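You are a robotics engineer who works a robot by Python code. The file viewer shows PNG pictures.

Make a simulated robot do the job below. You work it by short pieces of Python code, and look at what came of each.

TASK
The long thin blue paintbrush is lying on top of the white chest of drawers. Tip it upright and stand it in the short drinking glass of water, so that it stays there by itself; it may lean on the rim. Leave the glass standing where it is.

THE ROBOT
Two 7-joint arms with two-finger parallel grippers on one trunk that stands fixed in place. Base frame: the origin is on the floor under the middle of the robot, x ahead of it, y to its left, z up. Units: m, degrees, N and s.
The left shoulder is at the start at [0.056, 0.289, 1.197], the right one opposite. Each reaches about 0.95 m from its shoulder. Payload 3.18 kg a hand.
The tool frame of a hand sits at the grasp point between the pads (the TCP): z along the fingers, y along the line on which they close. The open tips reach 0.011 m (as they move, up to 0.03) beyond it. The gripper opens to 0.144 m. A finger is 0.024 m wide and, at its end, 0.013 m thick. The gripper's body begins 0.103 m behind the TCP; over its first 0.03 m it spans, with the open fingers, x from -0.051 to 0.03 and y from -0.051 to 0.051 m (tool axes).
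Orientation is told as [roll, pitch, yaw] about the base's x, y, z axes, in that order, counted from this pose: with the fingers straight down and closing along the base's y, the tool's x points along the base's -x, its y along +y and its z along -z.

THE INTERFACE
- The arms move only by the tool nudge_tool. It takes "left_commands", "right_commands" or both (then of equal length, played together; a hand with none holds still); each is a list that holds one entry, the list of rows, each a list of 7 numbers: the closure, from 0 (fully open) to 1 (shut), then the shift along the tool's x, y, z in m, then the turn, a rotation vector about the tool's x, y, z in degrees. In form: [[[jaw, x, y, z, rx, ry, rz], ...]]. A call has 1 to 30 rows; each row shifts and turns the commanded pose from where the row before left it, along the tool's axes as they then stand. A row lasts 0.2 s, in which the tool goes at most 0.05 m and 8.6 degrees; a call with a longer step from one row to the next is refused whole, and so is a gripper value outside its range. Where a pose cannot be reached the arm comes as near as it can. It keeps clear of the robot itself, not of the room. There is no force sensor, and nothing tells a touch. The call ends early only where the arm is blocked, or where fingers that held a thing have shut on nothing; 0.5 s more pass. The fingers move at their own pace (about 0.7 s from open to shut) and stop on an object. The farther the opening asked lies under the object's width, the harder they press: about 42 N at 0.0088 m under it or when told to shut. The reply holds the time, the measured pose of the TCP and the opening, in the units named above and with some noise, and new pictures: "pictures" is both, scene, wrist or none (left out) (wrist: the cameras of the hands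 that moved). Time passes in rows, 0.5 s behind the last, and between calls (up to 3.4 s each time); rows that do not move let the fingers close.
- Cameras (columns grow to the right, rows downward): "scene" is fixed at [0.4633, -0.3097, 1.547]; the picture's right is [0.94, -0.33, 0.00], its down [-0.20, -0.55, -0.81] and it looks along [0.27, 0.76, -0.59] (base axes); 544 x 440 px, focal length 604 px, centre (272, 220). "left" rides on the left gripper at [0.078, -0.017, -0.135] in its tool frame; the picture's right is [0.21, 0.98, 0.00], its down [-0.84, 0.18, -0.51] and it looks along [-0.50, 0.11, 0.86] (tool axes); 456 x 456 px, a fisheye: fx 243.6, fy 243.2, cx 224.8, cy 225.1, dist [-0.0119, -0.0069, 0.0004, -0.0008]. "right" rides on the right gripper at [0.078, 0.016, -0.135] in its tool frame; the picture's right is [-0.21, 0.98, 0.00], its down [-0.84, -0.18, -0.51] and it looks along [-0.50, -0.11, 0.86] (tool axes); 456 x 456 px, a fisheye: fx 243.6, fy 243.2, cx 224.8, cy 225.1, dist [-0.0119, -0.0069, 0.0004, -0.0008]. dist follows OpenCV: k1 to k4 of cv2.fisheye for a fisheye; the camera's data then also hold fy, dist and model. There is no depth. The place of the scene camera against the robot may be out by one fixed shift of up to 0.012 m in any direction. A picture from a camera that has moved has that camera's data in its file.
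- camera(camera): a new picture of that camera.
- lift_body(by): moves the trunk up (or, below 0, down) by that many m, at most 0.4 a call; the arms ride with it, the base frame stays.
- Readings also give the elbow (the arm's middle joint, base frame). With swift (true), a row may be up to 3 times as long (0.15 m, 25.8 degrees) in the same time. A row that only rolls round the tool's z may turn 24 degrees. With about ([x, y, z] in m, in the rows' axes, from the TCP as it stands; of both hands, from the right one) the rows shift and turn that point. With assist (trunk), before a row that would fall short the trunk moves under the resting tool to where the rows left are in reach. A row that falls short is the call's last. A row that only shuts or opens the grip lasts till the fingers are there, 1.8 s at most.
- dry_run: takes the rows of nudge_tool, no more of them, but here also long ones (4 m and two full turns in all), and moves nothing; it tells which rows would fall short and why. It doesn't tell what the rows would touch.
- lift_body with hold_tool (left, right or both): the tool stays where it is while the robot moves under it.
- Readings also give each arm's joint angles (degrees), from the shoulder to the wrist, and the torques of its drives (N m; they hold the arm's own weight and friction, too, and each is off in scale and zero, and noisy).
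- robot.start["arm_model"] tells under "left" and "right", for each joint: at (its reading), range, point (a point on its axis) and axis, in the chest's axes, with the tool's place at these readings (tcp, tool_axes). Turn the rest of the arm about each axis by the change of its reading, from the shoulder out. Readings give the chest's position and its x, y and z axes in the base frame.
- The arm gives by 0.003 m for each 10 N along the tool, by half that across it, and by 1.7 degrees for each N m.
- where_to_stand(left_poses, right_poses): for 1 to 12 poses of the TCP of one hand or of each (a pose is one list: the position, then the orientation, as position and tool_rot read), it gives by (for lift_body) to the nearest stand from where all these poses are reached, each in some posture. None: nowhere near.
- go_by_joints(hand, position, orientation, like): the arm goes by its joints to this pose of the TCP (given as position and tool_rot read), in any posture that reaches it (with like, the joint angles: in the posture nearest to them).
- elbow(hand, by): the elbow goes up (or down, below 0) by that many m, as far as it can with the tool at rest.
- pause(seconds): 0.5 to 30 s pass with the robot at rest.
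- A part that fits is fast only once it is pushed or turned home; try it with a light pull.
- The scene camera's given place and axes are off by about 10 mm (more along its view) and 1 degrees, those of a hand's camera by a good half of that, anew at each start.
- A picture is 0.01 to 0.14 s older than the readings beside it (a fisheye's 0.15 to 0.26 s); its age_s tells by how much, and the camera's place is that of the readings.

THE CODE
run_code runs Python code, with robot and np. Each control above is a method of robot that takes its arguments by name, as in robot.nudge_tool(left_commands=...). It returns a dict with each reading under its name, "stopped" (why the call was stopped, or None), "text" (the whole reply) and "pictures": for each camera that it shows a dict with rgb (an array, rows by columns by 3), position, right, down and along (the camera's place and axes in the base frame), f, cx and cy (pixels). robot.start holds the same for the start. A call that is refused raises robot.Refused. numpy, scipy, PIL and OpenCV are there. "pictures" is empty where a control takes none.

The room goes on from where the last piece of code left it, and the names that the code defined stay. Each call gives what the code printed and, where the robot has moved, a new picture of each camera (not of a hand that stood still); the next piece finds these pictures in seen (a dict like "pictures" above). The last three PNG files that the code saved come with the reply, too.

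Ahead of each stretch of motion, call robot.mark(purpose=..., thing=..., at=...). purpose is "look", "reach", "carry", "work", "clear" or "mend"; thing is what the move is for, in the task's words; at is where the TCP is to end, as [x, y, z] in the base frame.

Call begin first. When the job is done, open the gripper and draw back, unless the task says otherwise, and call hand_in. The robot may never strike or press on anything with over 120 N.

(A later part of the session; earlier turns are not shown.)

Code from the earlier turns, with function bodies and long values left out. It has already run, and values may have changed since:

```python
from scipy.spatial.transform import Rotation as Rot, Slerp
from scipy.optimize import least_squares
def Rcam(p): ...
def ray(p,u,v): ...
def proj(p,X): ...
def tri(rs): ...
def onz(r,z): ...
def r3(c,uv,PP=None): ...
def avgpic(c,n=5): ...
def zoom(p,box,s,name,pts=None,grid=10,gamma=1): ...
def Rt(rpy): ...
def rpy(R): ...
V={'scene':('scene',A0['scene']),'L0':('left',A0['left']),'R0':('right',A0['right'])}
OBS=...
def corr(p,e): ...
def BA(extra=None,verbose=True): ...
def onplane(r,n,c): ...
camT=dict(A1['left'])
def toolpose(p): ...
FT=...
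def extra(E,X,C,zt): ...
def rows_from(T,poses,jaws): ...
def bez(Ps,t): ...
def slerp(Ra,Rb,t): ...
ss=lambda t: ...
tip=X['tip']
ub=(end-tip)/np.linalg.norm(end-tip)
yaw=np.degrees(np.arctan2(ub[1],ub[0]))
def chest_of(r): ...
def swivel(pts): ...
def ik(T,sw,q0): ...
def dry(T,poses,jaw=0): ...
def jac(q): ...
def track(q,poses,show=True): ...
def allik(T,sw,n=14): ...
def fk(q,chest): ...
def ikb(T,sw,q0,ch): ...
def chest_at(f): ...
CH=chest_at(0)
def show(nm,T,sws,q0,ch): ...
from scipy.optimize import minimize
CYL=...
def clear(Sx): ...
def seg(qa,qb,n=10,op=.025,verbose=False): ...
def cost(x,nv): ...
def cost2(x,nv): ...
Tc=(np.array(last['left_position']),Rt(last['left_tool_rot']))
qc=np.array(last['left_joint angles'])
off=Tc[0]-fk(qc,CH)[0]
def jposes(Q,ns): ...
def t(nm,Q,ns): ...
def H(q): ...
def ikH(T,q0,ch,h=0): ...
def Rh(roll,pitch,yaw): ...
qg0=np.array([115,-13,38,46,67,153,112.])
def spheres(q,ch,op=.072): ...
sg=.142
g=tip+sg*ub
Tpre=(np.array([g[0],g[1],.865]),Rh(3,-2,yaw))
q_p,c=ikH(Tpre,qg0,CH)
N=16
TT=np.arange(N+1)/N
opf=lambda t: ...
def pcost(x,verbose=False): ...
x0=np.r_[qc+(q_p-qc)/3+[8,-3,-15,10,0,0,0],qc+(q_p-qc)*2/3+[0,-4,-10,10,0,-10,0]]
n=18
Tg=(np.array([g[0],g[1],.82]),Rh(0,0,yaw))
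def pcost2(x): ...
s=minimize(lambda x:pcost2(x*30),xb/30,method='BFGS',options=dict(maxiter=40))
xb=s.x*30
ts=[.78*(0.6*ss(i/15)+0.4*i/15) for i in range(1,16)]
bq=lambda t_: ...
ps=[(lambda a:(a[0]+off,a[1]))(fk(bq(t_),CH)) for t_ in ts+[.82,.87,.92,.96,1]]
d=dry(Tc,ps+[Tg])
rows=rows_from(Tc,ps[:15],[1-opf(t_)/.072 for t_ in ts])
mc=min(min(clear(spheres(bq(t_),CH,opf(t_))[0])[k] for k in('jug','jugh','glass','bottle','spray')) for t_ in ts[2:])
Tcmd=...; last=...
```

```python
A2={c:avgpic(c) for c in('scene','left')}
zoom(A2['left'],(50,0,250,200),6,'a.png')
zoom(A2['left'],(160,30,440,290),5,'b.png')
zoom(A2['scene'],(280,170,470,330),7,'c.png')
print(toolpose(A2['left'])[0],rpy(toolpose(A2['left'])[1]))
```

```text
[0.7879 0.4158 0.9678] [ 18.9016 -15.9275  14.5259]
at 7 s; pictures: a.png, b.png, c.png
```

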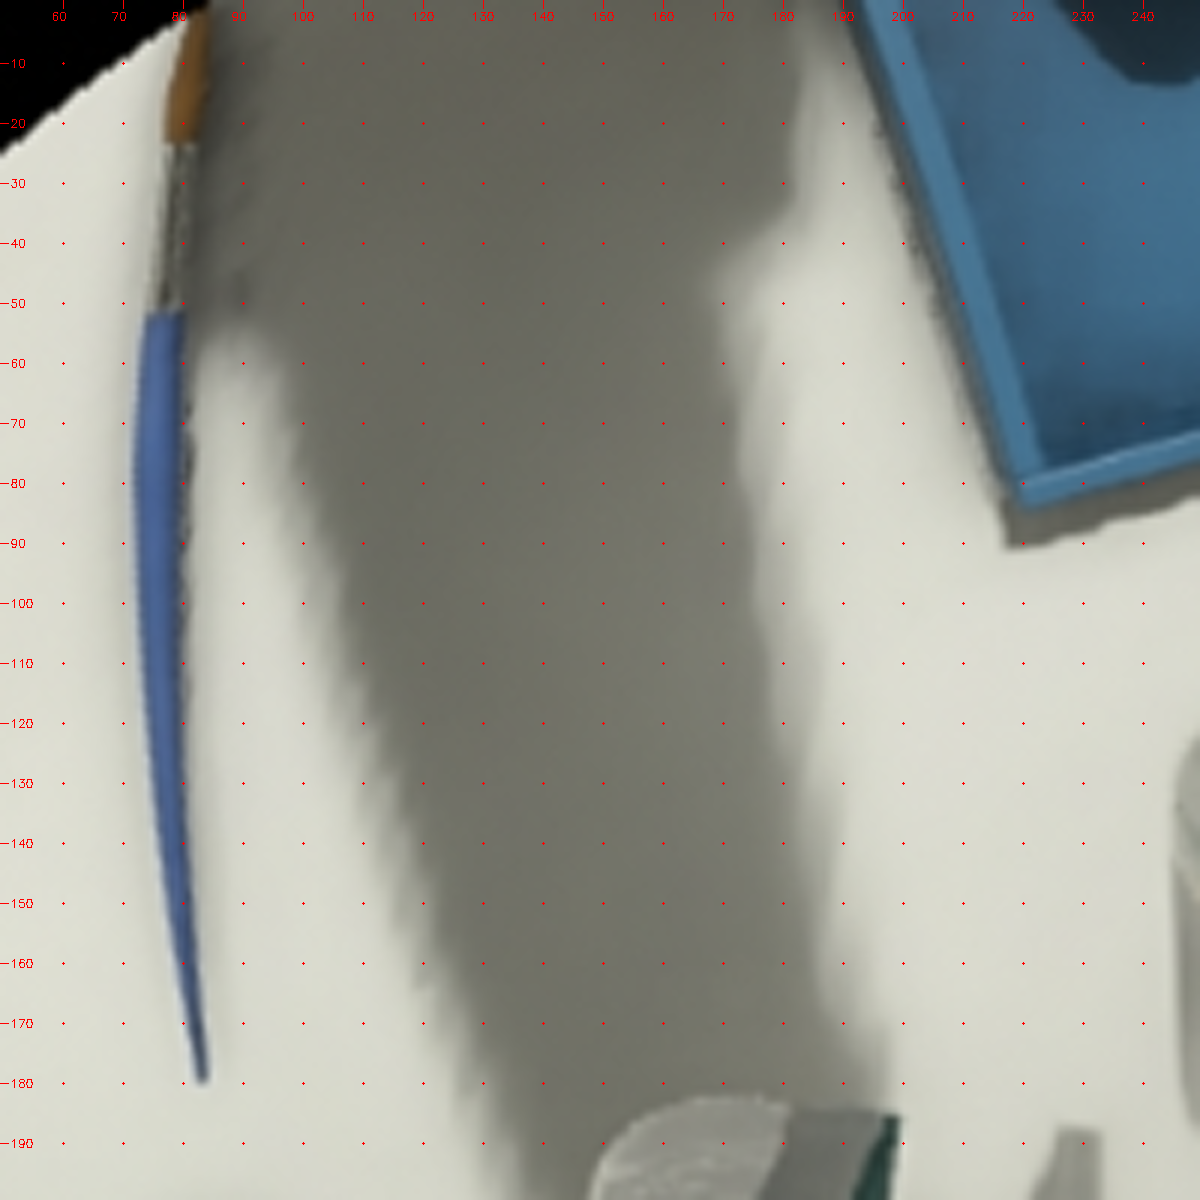

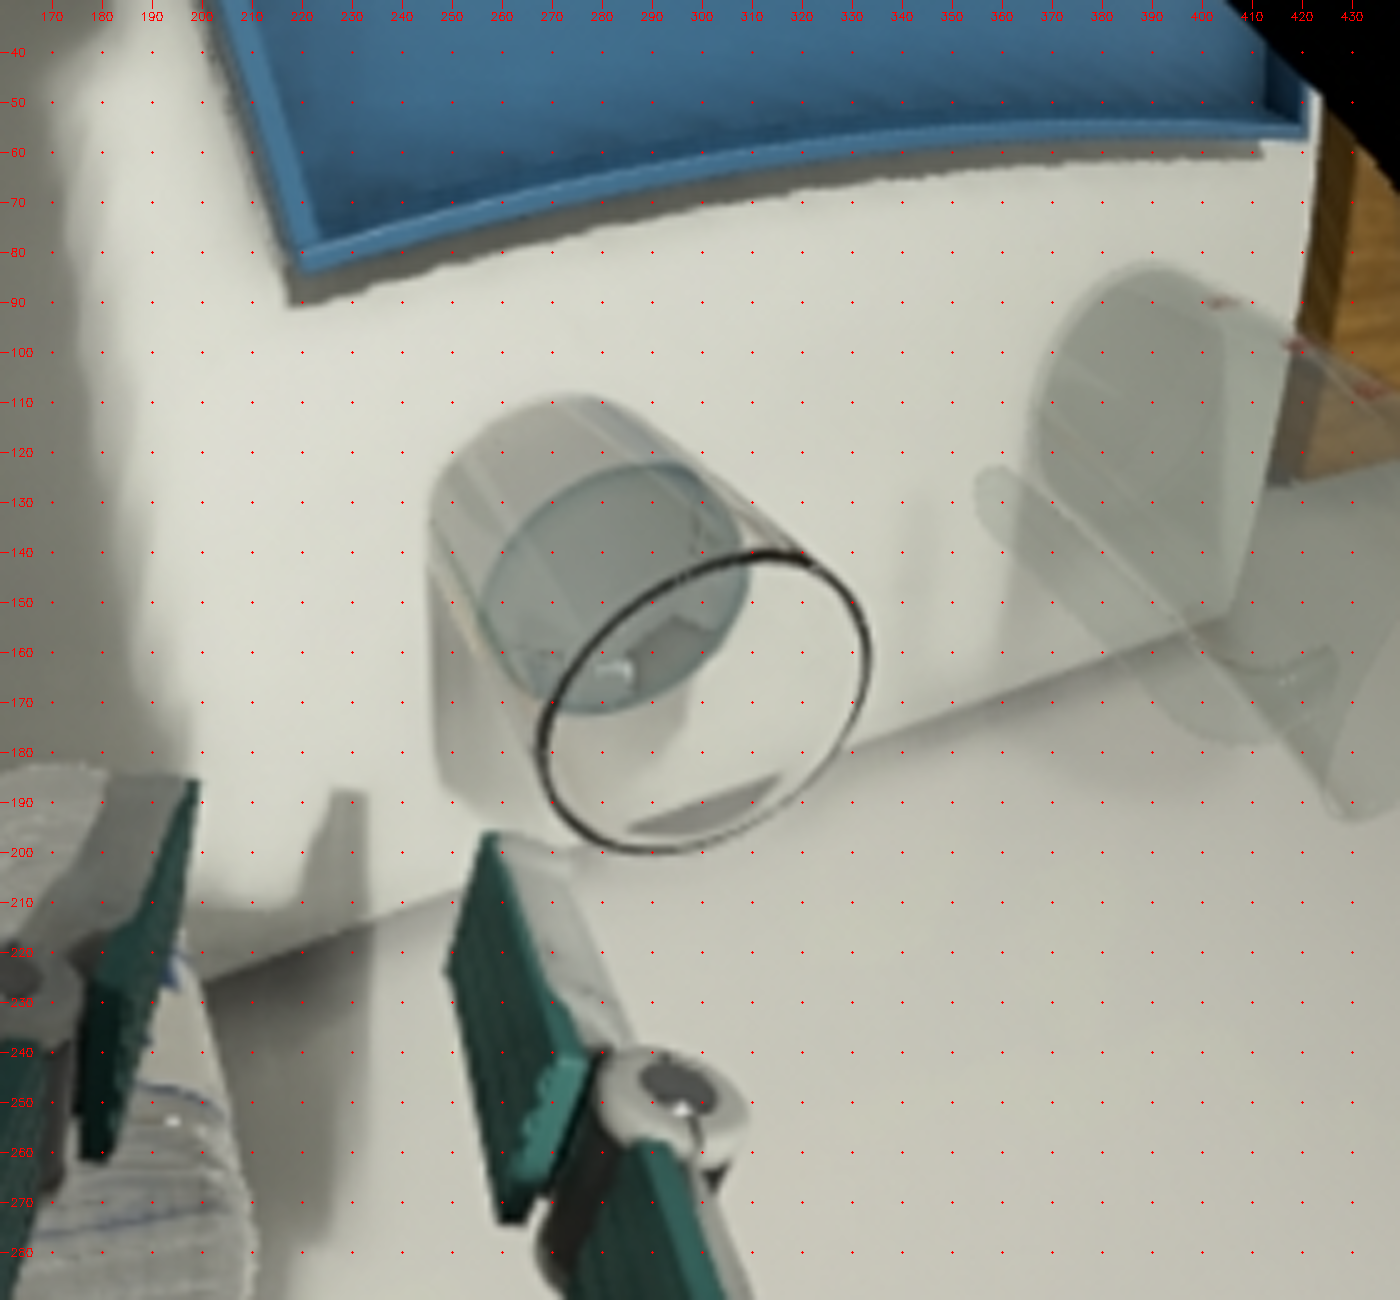

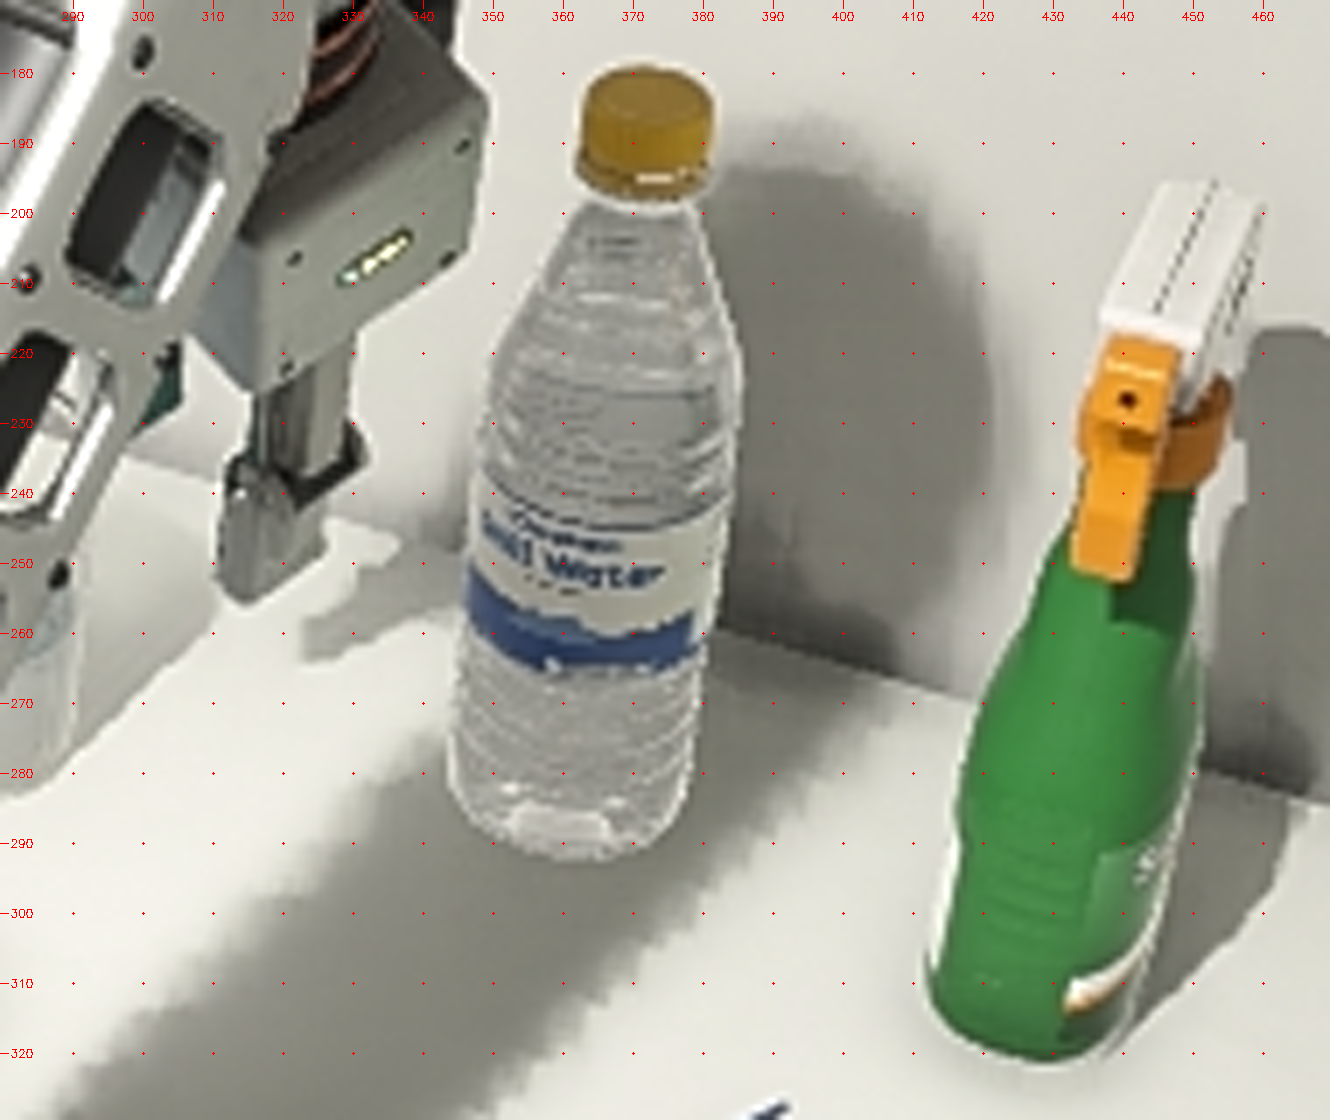

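```python
V['L2']=('left',A2['left'])
for n_,uv in dict(junc=(77,51.5),end=(83.2,179.8),trayBR=(219.8,84.5),trayBL=(421.3,57.3),rim=(300.7,171),water=(282.8,147.8),chestBL=(405.5,152.5)).items():OBS[n_]['L2']=uv
OBS['bris']={'L2':(79.5,23.3),'scene':(301.3,377)}
OBS['cap']={'L2':(196,343),'scene':(371.5,188.5)};OBS['trig']={'L2':(62,310),'scene':(437,252)}
OBS.pop('stone')
E,X,C,zt=BA(extra);print(np.array(extra(E,X,C,zt)).reshape(-1,2)*1.2)
ct=corr(camT,E['left'])
for uv,y in(((256.5,196),.02),((248.5,223.5),.02),((331,221.5),.072),((318,248.5),.072),((119,185),-.072),((119.5,216),-.072)):print(onplane(ray(ct,*uv),[0,1,0],y))
for z in(.026,.028,.03):print(z,[onz(ray(ct,*uv),z) for uv in((256.5,196),(248.5,223.5),(199.5,185.5))])
```

```text
cost 24.85639827146887 ztop [0.7959 0.8164] [0.0014 0.0012]
scene [ 0.0016 -0.0018 -0.0016] [ 0.4444  0.2841 -0.7209]
left [ 0.0008 -0.0022  0.0087] [-0.3144 -0.8385  0.6673]
right [-0.0016  0.0007  0.0061] [-0.7099 -0.7034  0.093 ]
tip [0.6965 0.258  0.8013] [0.0015 0.0018 0.0022] {'scene': [0.1, -0.1], 'R0': [-0.2, -0.3]}
end [0.9152 0.3191 0.7978] [0.0017 0.0011 0.0017] {'scene': [-0.0, -0.1], 'R0': [0.4, 0.9], 'L0': [-0.2, 0.4], 'L2': [-0.0, -0.4]}
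junc [0.7551 0.2742 0.8008] [0.0011 0.0009 0.0014] {'scene': [-0.5, 0.3], 'R0': [-0.1, -0.2], 'L2': [-0.0, 0.4]}
trayBL [0.5107 0.65   0.8162] [0.0008 0.0008 0.0012] {'scene': [-0.4, -0.1], 'L0': [0.0, -0.1], 'L1': [0.1, 0.3], 'L2': [-0.3, -0.2]}
trayBR [0.738  0.4249 0.8164] [0.0009 0.001  0.0014] {'scene': [0.5, -0.0], 'L0': [-0.1, -0.2], 'L2': [0.2, -0.1]}
trayFL [0.3694 0.5095 0.8166] [0.0006 0.0007 0.0012] {'R0': [0.1, 0.2], 'L0': [-1.2, 0.1], 'L1': [0.4, -0.4], 'scene': [0.7, 0.1]}
chestFL [0.3245 0.5201 0.7961] [0.0008 0.0007 0.0015] {'R0': [-0.2, 0.1], 'L0': [0.1, -0.0], 'L1': [-0.0, 0.0]}
chestBL [0.6413 0.8369 0.7958] [0.0013 0.002  0.0015] {'scene': [0.4, -0.9], 'L0': [-0.0, -0.0], 'L2': [-0.0, -0.8]}
rim [0.7666 0.5239 0.886 ] [0.0009 0.0014 0.0015] {'scene': [0.1, 1.2], 'R0': [-0.2, -0.3], 'L0': [-0.3, -0.1], 'L2': [0.4, 0.6]}
water [0.7665 0.5237 0.8397] [0.0009 0.0014 0.0017] {'scene': [0.2, 0.7], 'L0': [0.0, 0.2], 'L2': [0.3, 0.1]}
table [0.5514 0.9103 0.7407] [0.0017 0.0034 0.0029] {'scene': [-0.2, 0.2], 'L0': [0.3, 0.0], 'L1': [-0.1, 0.2]}
bris [0.7252 0.2655 0.8015] [0.0011 0.0009 0.0017] {'L2': [-0.1, 0.1], 'scene': [-0.3, 0.0]}
cap [0.9157 0.4466 1.0043] [0.0023 0.0016 0.0011] {'L2': [-0.1, -0.1], 'scene': [-0.1, -0.2]}
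trig [0.9712 0.3146 0.954 ] [0.0021 0.001  0.0013] {'L2': [-0.2, -0.4], 'scene': [0.1, -0.7]}
[[-1.2126  0.4289]
 [-0.6826  0.7548]
 [ 0.6428 -0.7257]
 [ 0.4967  0.1121]
 [-0.5293 -0.3691]
 [-1.4392  0.2792]
 [ 0.9145 -0.3042]
 [-1.059  -0.3114]]
[0.0119 0.02   0.0299]
[-0.0117  0.02    0.0308]
[0.0131 0.072  0.0097]
[-0.011   0.072   0.0106]
[ 0.0119 -0.072   0.0099]
[-0.0114 -0.072   0.0101]
0.026 [array([0.0135, 0.0191, 0.026 ]), array([-0.009 ,  0.0189,  0.026 ]), array([ 0.0136, -0.0206,  0.026 ])]
0.028 [array([0.0127, 0.0196, 0.028 ]), array([-0.0101,  0.0194,  0.028 ]), array([ 0.0127, -0.0206,  0.028 ])]
0.03 [array([0.0119, 0.02  , 0.03  ]), array([-0.0112,  0.0198,  0.03  ]), array([ 0.0119, -0.0207,  0.03  ])]
at 7 s; pictures: none, as the robot has not moved
```

```python
CH=chest_of(last);qc=np.array(last['left_joint angles'])
tip=X['tip'];end=X['end'];ub=(end-X['bris']);ub/=np.linalg.norm(ub);yaw=np.degrees(np.arctan2(ub[1],ub[0]));Lb=np.linalg.norm(end-tip)
sg=.14;g=end-(Lb-sg)*ub;print(g,yaw,Lb)
CYL['bottle']=(.916,.447,.033,1.012);CYL['glass']=(.7666,.524,.04,.887);CYL['spray']=(.99,.335,.045,1.03)
Tpre=(np.array([g[0],g[1],.847]),Rh(0,0,yaw));Tg=(np.array([g[0],g[1],.823]),Tpre[1])
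n=9;ts=[(0.65*ss(i/n)+0.35*i/n) for i in range(1,n+1)]
ps=[(bez([Tcmd[0],[.815,.365,.93],Tpre[0]+[0,.012,.035],Tpre[0]],t_),slerp(Tcmd[1],Tpre[1],t_)) for t_ in ts]
q=qc
for T in ps:
    q,c=ikH(T,q,CH);print(q.round(0),T[0],{k:round(v,3) for k,v in clear(spheres(q,CH,.015)[0]).items() if v<.07})
d=dry(Tcmd,ps+[Tg],.85);print(d)
if d.startswith('every'):
    robot.mark(purpose="reach",thing="long thin blue paintbrush",at=[float(g[0]),float(g[1]),0.826])
    r=robot.nudge_tool(left_commands=[rows_from(Tcmd,ps,[.722+(.85-.722)*t_ for t_ in ts])]);print(r['text']);last=r;Tcmd=ps[-1]
    A3={c:avgpic(c) for c in('scene','left')}
    zoom(A3['left'],(150,0,400,300),4,'a.png');zoom(A3['scene'],(270,260,420,400),8,'b.png')
```

```text
[0.8314 0.2954 0.7994] 15.751777640739 0.227070943687393
[117. -15.  33.  66.  50. 152.  95.] [0.7919 0.4064 0.9603] {'shelf': 0.044, 'glass': 0.069, 'rarm': 0.05}
[117. -15.  33.  63.  51. 154.  96.] [0.7994 0.3911 0.9487] {'shelf': 0.05, 'rarm': 0.051}
[118. -15.  33.  59.  52. 156.  98.] [0.8079 0.3719 0.9333] {'shelf': 0.058, 'rarm': 0.052}
[118. -15.  34.  55.  54. 158. 101.] [0.8161 0.3511 0.9155] {'bottle': 0.067, 'spray': 0.069, 'rarm': 0.053}
[118. -14.  35.  51.  58. 158. 104.] [0.8228 0.3316 0.897 ] {'chest': 0.067, 'bottle': 0.067, 'spray': 0.059, 'rarm': 0.055}
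[118. -14.  36.  47.  62. 157. 108.] [0.8275 0.3156 0.8796] {'chest': 0.051, 'bottle': 0.068, 'spray': 0.052, 'rarm': 0.057}
[118. -13.  37.  45.  65. 156. 111.] [0.8302 0.3045 0.8647] {'chest': 0.037, 'bottle': 0.069, 'spray': 0.047, 'sponge': 0.057, 'rarm': 0.06}
[118. -13.  39.  43.  67. 155. 113.] [0.8312 0.2981 0.8536] {'chest': 0.026, 'bottle': 0.069, 'spray': 0.044, 'sponge': 0.048, 'rarm': 0.063}
[118. -13.  40.  41.  68. 154. 114.] [0.8314 0.2954 0.847 ] {'chest': 0.02, 'bottle': 0.068, 'spray': 0.042, 'sponge': 0.045, 'rarm': 0.065}
every row is in reach
time_s: 9.4
left_position: [0.8302, 0.2956, 0.8477]
left_tool_rot: [0.4, 0.0, 15.9]
left_opening: 0.0229
left_joint angles: [117.1, -11.2, 34.5, 41.6, 69.9, 158.3, 112.2]
left_joint torques: [28.12, -1.04, -4.3, 5.91, 0.04, -0.2, 0.03]
left_elbow: [0.5244, 0.2328, 0.971]
right_position: [0.4194, 0.0134, 0.9414]
right_tool_rot: [0.2, 0.1, 0.0]
right_opening: 0.144
right_joint angles: [151.7, 9.3, -79.7, 111.9, -96.1, 112.8, -111.2]
right_joint torques: [14.77, 2.61, 9.5, -4.5, 0.15, 0.11, 0.0]
right_elbow: [0.4845, -0.3173, 1.163]
left joints allow a turn about the tool's z of: [10.0, -60.0]
trunk travel left (down, up): [-0.077, 0.292]
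chest position: [0.1473, 0.0008, 0.998]
chest axes: [[0.8291, 0.0, -0.5591], [0.0, 1.0, -0.0001], [0.5591, 0.0001, 0.8291]]
at 9 s; pictures: scene, left, a.png, b.png
```

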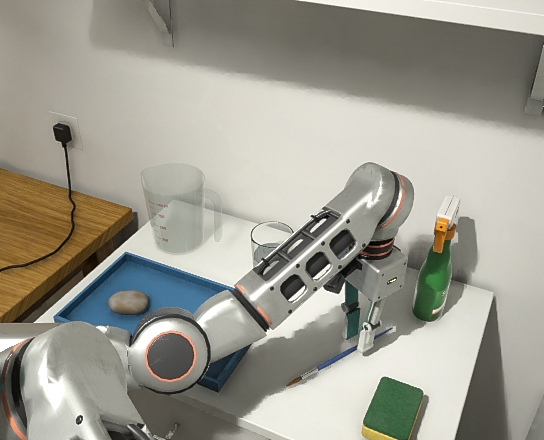

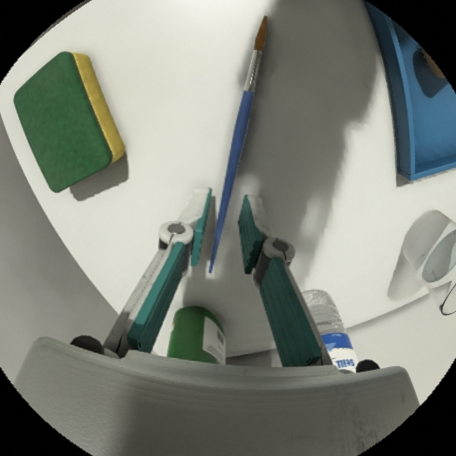

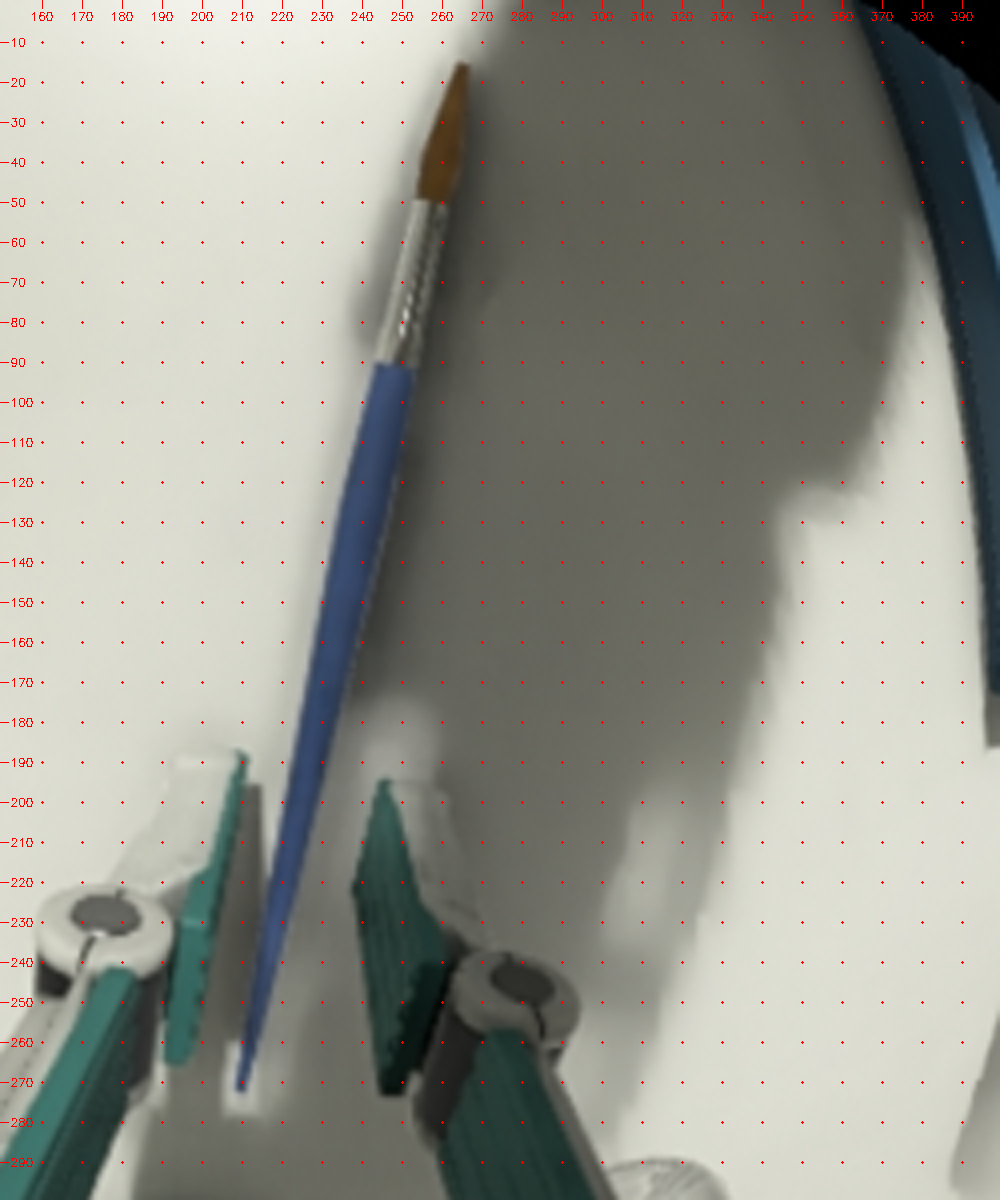

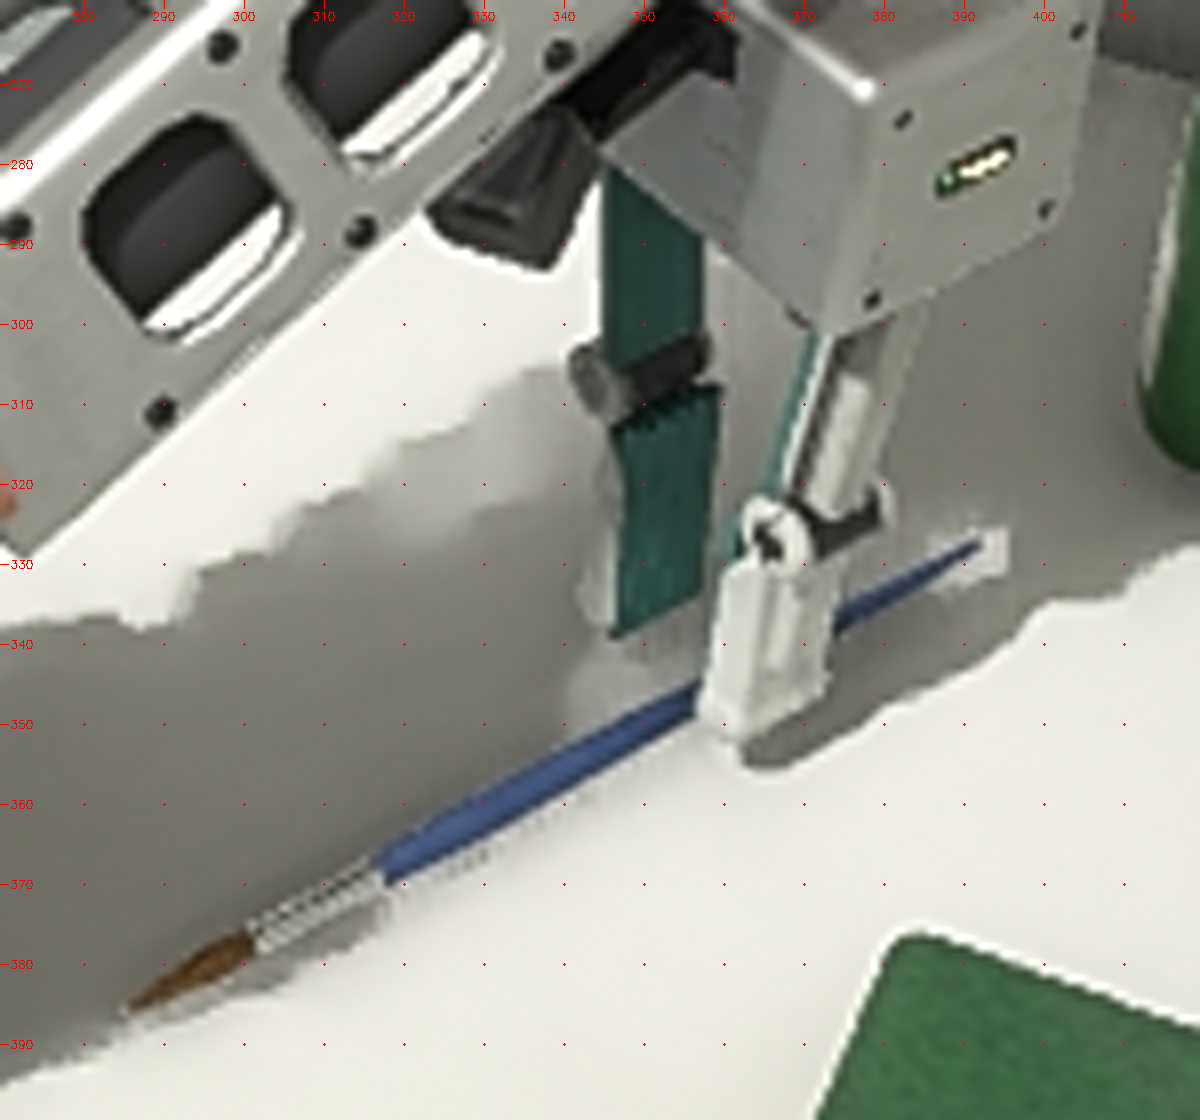

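```python
V['L3']=('left',A3['left']);T3=toolpose(A3['left']);print(T3[0],rpy(T3[1]))
for n_,uv in dict(tip=(265.3,15.3),bris=(257.3,49.5),junc=(248.3,90.7),end=(209.6,272.3)).items():OBS[n_]['L3']=uv
h=.0114
FT+= [((.012,.02,.030),(256.5,196)),((-.012,.02,.030),(248.5,223.5)),((.012,-.02,.030),(199.5,185.5))]
def extra2(E,X,C,zt):
    r=extra(E,X,C,zt)
    for p,uv in(((.012,h,.0293),(346,339.6)),((-.012,h,.0293),(357,333.7))): r+=list((proj(C['scene'],T3[0]+T3[1]@p)-uv)/.7)
    return r
E,X,C,zt=BA(extra2);print(np.array(extra2(E,X,C,zt)).reshape(-1,2)[-2:]*.7)
ct=corr(camT,E['left'])
print([onplane(ray(ct,*uv),[1,0,0],x_) for uv,x_ in(((256.5,196),.012),((248.5,223.5),-.012),((199.5,185.5),.012),((245,194.3),.012),((237.3,221.7),-.012),((211.3,187.6),.012))])
for n_ in('tip','bris','junc','end'):print(n_,T3[1].T@(X[n_]-T3[0]))
G=X['rim'].copy()
def place_pose(lean,yw,tipr,tipz,tt=np.array([.14,0,.0245])):
    R=Rh(0,-(90-lean),yw);u=np.array([np.cos(np.radians(yw)),np.sin(np.radians(yw)),0])
    tp=np.array([G[0],G[1],tipz])+tipr*u
    return tp-R@tt,R
for f in(0,.35,.6):
    ch=chest_at(f)
    for yw in(-5,5,15,25):
        o=[]
        for T in(place_pose(32,yw,.012,.90),place_pose(33,yw,-.026,.808)):
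            q,c=ikH(T,[100,-13,55,100,120,110,90],ch)
            if q[1]<-20:
                for hh in np.arange(0,-3,-.25):
                    q,c=ikH(T,q,ch,hh)
                    if q[1]>-20:break
            Sx=spheres(q,ch,.012)[0];o.append(f"{q.round(0)} {c:.0f} elb{Sx[2,:3].round(2)} {min(clear(Sx[:5])[k] for k in ('chest','tray','nail')):.3f}")
        print(f,yw,*o,{k:round(v,3) for k,v in clear(Sx[5:]).items() if v<.05})
```

```text
[0.8309 0.2944 0.8476] [ 0.2535  0.0501 15.8764]
cost 42.07968423932977 ztop [0.7989 0.8189] [0.0012 0.0012]
scene [-0.0036  0.0004 -0.0001] [ 0.5692  0.4902 -0.6394]
left [ 0.0018 -0.0016  0.0059] [-0.2507 -1.1064  0.9099]
right [-0.0024  0.001   0.005 ] [-0.5671 -0.6806  0.215 ]
tip [0.6934 0.2557 0.8051] [0.0007 0.0006 0.0012] {'scene': [0.3, 0.1], 'R0': [-0.3, -0.2], 'L3': [0.2, 0.0]}
end [0.9105 0.317  0.8008] [0.0013 0.0008 0.0015] {'scene': [-0.5, 0.1], 'R0': [0.5, 0.8], 'L0': [0.2, 0.2], 'L2': [0.1, -1.2], 'L3': [-0.5, 0.7]}
junc [0.7513 0.2722 0.8041] [0.0007 0.0006 0.0012] {'scene': [-0.8, 0.5], 'R0': [-0.1, -0.3], 'L2': [-0.7, -0.6], 'L3': [0.1, 1.0]}
trayBL [0.5106 0.6492 0.8188] [0.0007 0.0008 0.0011] {'scene': [-0.4, -0.5], 'L0': [0.3, 0.3], 'L1': [-0.0, 0.1], 'L2': [-0.5, -0.5]}
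trayBR [0.736  0.4235 0.819 ] [0.0008 0.001  0.0013] {'scene': [0.6, -0.1], 'L0': [0.4, -0.0], 'L2': [0.1, -0.3]}
trayFL [0.3687 0.5093 0.8187] [0.0005 0.0007 0.0012] {'R0': [0.1, 0.2], 'L0': [-1.1, 0.6], 'L1': [0.3, -0.5], 'scene': [0.4, -0.0]}
chestFL [0.3237 0.5203 0.7987] [0.0007 0.0007 0.0014] {'R0': [-0.1, 0.0], 'L0': [0.2, 0.5], 'L1': [-0.1, -0.2]}
chestBL [0.6414 0.8344 0.7986] [0.0013 0.002  0.0013] {'scene': [0.5, -0.9], 'L0': [-0.0, 0.1], 'L2': [0.1, -1.1]}
rim [0.7648 0.5214 0.889 ] [0.0008 0.0013 0.0014] {'scene': [0.3, 1.0], 'R0': [-0.2, -0.1], 'L0': [-0.2, 0.1], 'L2': [0.5, 0.3]}
water [0.7648 0.5213 0.8429] [0.0008 0.0013 0.0016] {'scene': [0.4, 0.5], 'L0': [0.2, 0.4], 'L2': [0.3, -0.1]}
table [0.552  0.9079 0.7434] [0.0017 0.0033 0.0029] {'scene': [-0.2, 0.3], 'L0': [0.2, 0.1], 'L1': [-0.0, 0.2]}
bris [0.7214 0.2635 0.8054] [0.0007 0.0006 0.0014] {'L2': [-1.0, -0.9], 'scene': [-0.6, 0.1], 'L3': [0.2, 0.9]}
cap [0.9121 0.4435 1.0067] [0.0019 0.0014 0.001 ] {'L2': [-0.1, -0.1], 'scene': [-0.1, -0.2]}
trig [0.9672 0.3124 0.9565] [0.0016 0.001  0.0012] {'L2': [-0.2, -0.5], 'scene': [0.1, -0.8]}
[[ 0.1408 -0.1916]
 [ 0.1017 -0.369 ]]
[array([0.012 , 0.0206, 0.0296]), array([-0.012 ,  0.0204,  0.0306]), array([ 0.012 , -0.0208,  0.0301]), array([0.012 , 0.012 , 0.0287]), array([-0.012 ,  0.0116,  0.0304]), array([ 0.012 , -0.0123,  0.03  ])]
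tip [0.1428 0.0003 0.0426]
bris [0.1137 0.0001 0.0422]
junc [0.0826 0.0003 0.0436]
end [-0.0828 -0.0002  0.0467]
0 -5 [120.  -7.  54.  89. 110. 129.  77.] 0 elb[0.53 0.27 0.98] 0.099 [110. -11.  59. 101. 112. 132.  68.] 0 elb[0.52 0.25 0.91] 0.053 {'glass': 0.027}
0 5 [117.  -9.  51.  91. 111. 119.  90.] 0 elb[0.53 0.25 0.96] 0.092 [107. -14.  55. 104. 115. 121.  83.] 0 elb[0.51 0.23 0.9 ] 0.050 {'glass': 0.027}
0 15 [115. -11.  48.  93. 110. 111. 102.] 0 elb[0.53 0.24 0.95] 0.087 [104. -16.  51. 106. 115. 111.  97.] 0 elb[0.51 0.21 0.88] 0.050 {'glass': 0.027}
0 25 [114. -13.  45.  93. 107. 104. 115.] 0 elb[0.52 0.23 0.94] 0.085 [102. -18.  47. 106. 112. 102. 112.] 0 elb[0.5  0.2  0.87] 0.056 {'glass': 0.027}
0.35 -5 [107. -10.  64.  85. 118. 112.  80.] 0 elb[0.49 0.25 1.03] 0.167 [ 98. -14.  69.  95. 122. 114.  73.] 0 elb[0.48 0.23 0.98] 0.128 {'glass': 0.027}
0.35 5 [104. -13.  61.  88. 119. 103.  93.] 0 elb[0.49 0.23 1.02] 0.162 [ 94. -17.  64.  98. 125. 104.  87.] 0 elb[0.47 0.21 0.96] 0.126 {'glass': 0.027}
0.35 15 [102. -15.  57.  89. 118.  95. 106.] 0 elb[0.48 0.22 1.01] 0.158 [ 91. -20.  60. 100. 125.  94. 102.] 0 elb[0.46 0.19 0.94] 0.125 {'glass': 0.027}
0.35 25 [100. -17.  55.  89. 114.  87. 120.] 0 elb[0.48 0.21 1.  ] 0.158 [ 85. -20.  51. 100. 122.  88. 119.] 0 elb[0.45 0.19 0.92] 0.113 {'glass': 0.027}
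0.6 -5 [ 99. -12.  73.  81. 122. 100.  81.] 0 elb[0.46 0.25 1.09] 0.222 [ 91. -14.  78.  89. 128. 101.  73.] 0 elb[0.45 0.23 1.03] 0.166 {'glass': 0.027}
0.6 5 [ 96. -14.  69.  83. 124.  91.  94.] 0 elb[0.46 0.23 1.07] 0.218 [ 87. -18.  72.  92. 131.  91.  87.] 0 elb[0.44 0.21 1.01] 0.158 {'glass': 0.027}
0.6 15 [ 94. -17.  65.  85. 122.  83. 107.] 0 elb[0.45 0.21 1.06] 0.214 [ 81. -20.  64.  94. 132.  83. 105.] 0 elb[0.43 0.19 0.98] 0.147 {'glass': 0.027}
0.6 25 [ 92. -18.  62.  85. 118.  75. 122.] 0 elb[0.45 0.2  1.05] 0.213 [ 75. -20.  54.  94. 128.  77. 124.] 0 elb[0.42 0.19 0.95] 0.137 {'glass': 0.027}
at 9 s; pictures: none, as the robot has not moved
```

```python
Tg=(Tcmd[0]+[0,0,-.0205],Tcmd[1])
fr=[.25,.55,.8,.94,1]
ps=[(Tcmd[0]+(Tg[0]-Tcmd[0])*f,Tg[1]) for f in fr]
robot.mark(purpose="reach",thing="long thin blue paintbrush",at=[float(v) for v in Tg[0]])
r=robot.nudge_tool(left_commands=[rows_from(Tcmd,ps,[.85,.89,.89,.89,.89])]);print(r['text']);last=r;Tcmd=ps[-1]
A4={c:avgpic(c) for c in('scene','left')};T4=toolpose(A4['left']);print(T4[0],rpy(T4[1]))
zoom(A4['left'],(150,0,330,290),4,'a.png');zoom(A4['scene'],(310,300,400,380),12,'b.png')
```

```text
time_s: 10.6
left_position: [0.8309, 0.2963, 0.8289]
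left_tool_rot: [0.2, 0.0, 15.8]
left_opening: 0.0162
left_joint angles: [115.6, -12.4, 37.4, 43.4, 71.4, 153.4, 114.9]
left_joint torques: [26.04, -0.81, -4.81, 3.93, -0.03, -0.13, -0.07]
left_elbow: [0.5228, 0.2296, 0.9581]
right_position: [0.4173, 0.0127, 0.9407]
right_tool_rot: [0.2, 0.1, 0.0]
right_opening: 0.1433
right_joint angles: [151.7, 9.3, -79.7, 111.9, -96.1, 112.9, -111.2]
right_joint torques: [14.17, 2.91, 9.13, -4.11, 0.02, 0.01, 0.06]
right_elbow: [0.4845, -0.3173, 1.163]
left joints allow a turn about the tool's z of: [0.0, -60.0]
trunk travel left (down, up): [-0.077, 0.292]
chest position: [0.147, 0.0006, 0.9979]
chest axes: [[0.829, 0.0, -0.5592], [0.0, 1.0, 0.0001], [0.5592, -0.0001, 0.829]]
[0.8313 0.2954 0.8282] [ 0.1041 -0.0147 15.7685]
at 11 s; pictures: scene, left, a.png, b.png
```

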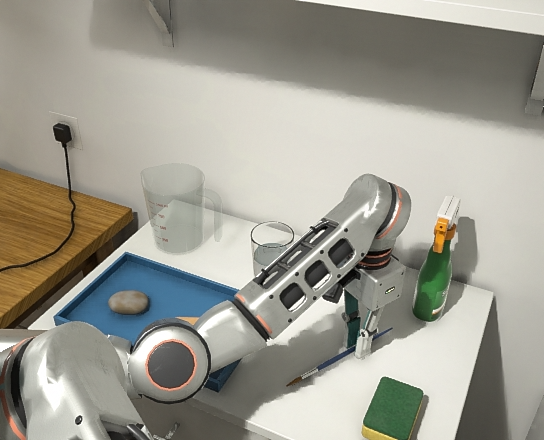

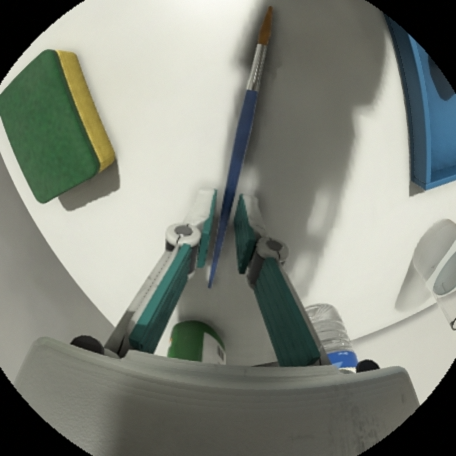

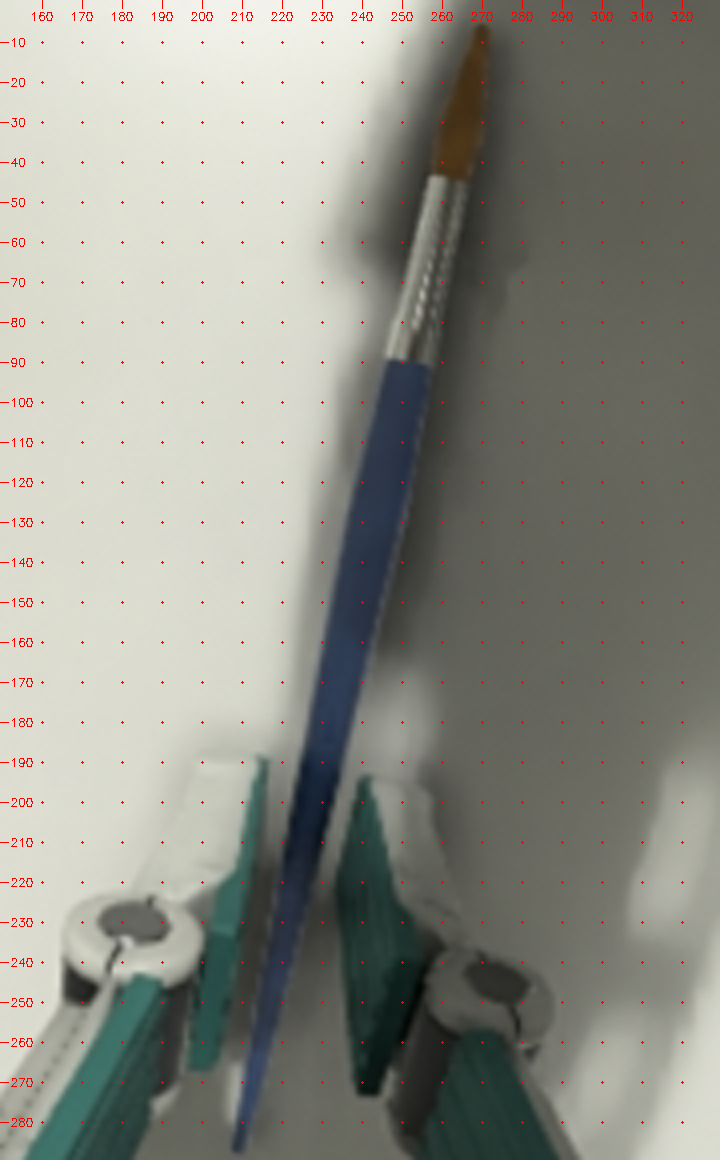

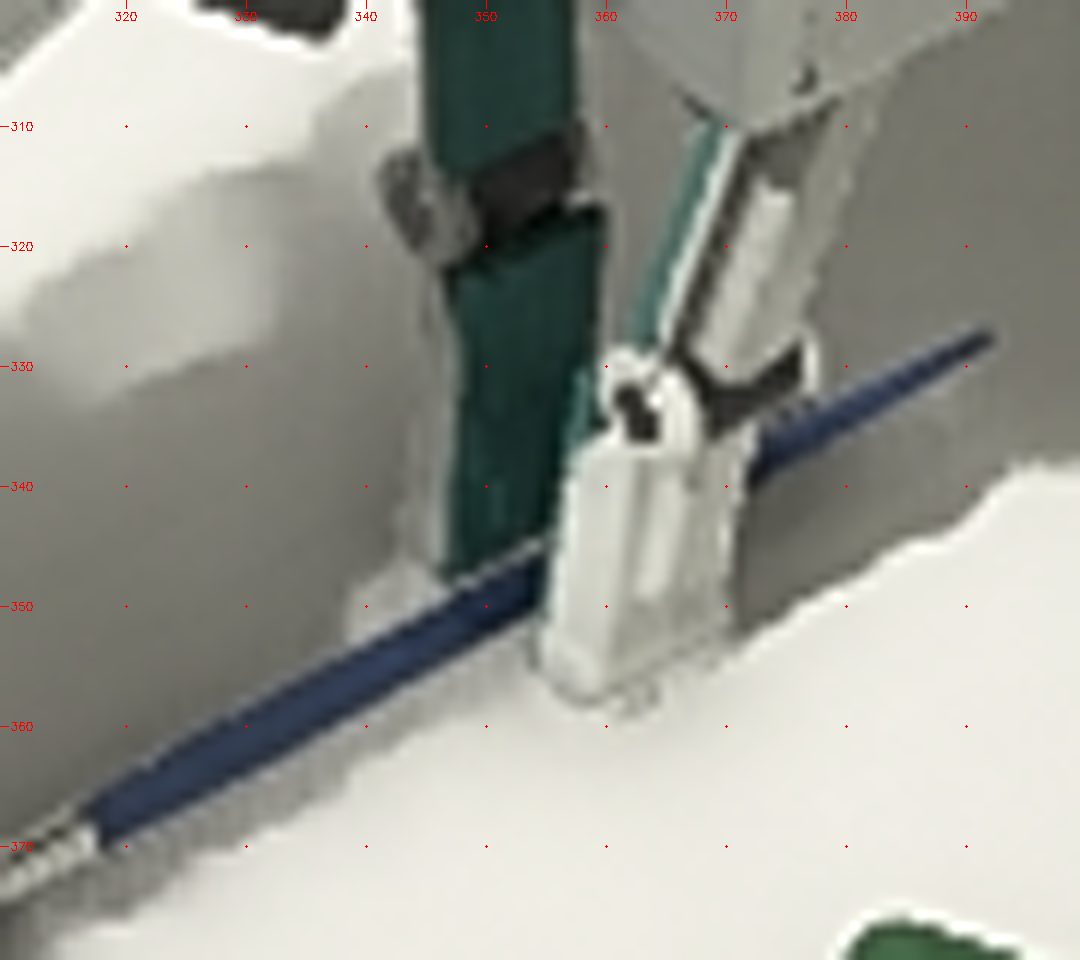

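```python
robot.mark(purpose="reach",thing="long thin blue paintbrush",at=[float(v) for v in Tcmd[0]])
r=robot.nudge_tool(left_commands=[[[1,0,0,0,0,0,0]]]);print(r['text']);last=r
A5={c:avgpic(c) for c in('scene','left')};T5=toolpose(A5['left']);print(T5[0],rpy(T5[1]))
zoom(A5['left'],(150,0,330,300),4,'a.png');zoom(A5['scene'],(280,300,400,395),10,'b.png')
```

```text
time_s: 11.4
left_position: [0.8306, 0.2951, 0.8275]
left_tool_rot: [0.1, 0.0, 15.8]
left_opening: 0.0072
left_joint angles: [115.5, -12.5, 37.5, 43.6, 71.3, 153.4, 114.8]
left_joint torques: [25.83, -0.75, -4.14, 4.52, -0.22, -0.22, -0.02]
left_elbow: [0.5223, 0.2267, 0.9594]
right_position: [0.4175, 0.0126, 0.9403]
right_tool_rot: [0.2, 0.1, 0.0]
right_opening: 0.1433
right_joint angles: [151.7, 9.3, -79.7, 111.9, -96.1, 112.9, -111.2]
right_joint torques: [15.05, 2.98, 9.78, -4.23, 0.09, 0.11, 0.03]
right_elbow: [0.4843, -0.3152, 1.1604]
left joints allow a turn about the tool's z of: [0.0, -60.0]
trunk travel left (down, up): [-0.077, 0.292]
chest position: [0.1472, 0.0006, 0.9977]
chest axes: [[0.8285, 0.0001, -0.56], [0.0, 1.0, 0.0001], [0.56, -0.0001, 0.8285]]
[0.831  0.2952 0.8282] [ 0.0285 -0.0177 15.6471]
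at 11 s; pictures: scene, left, a.png, b.png
```

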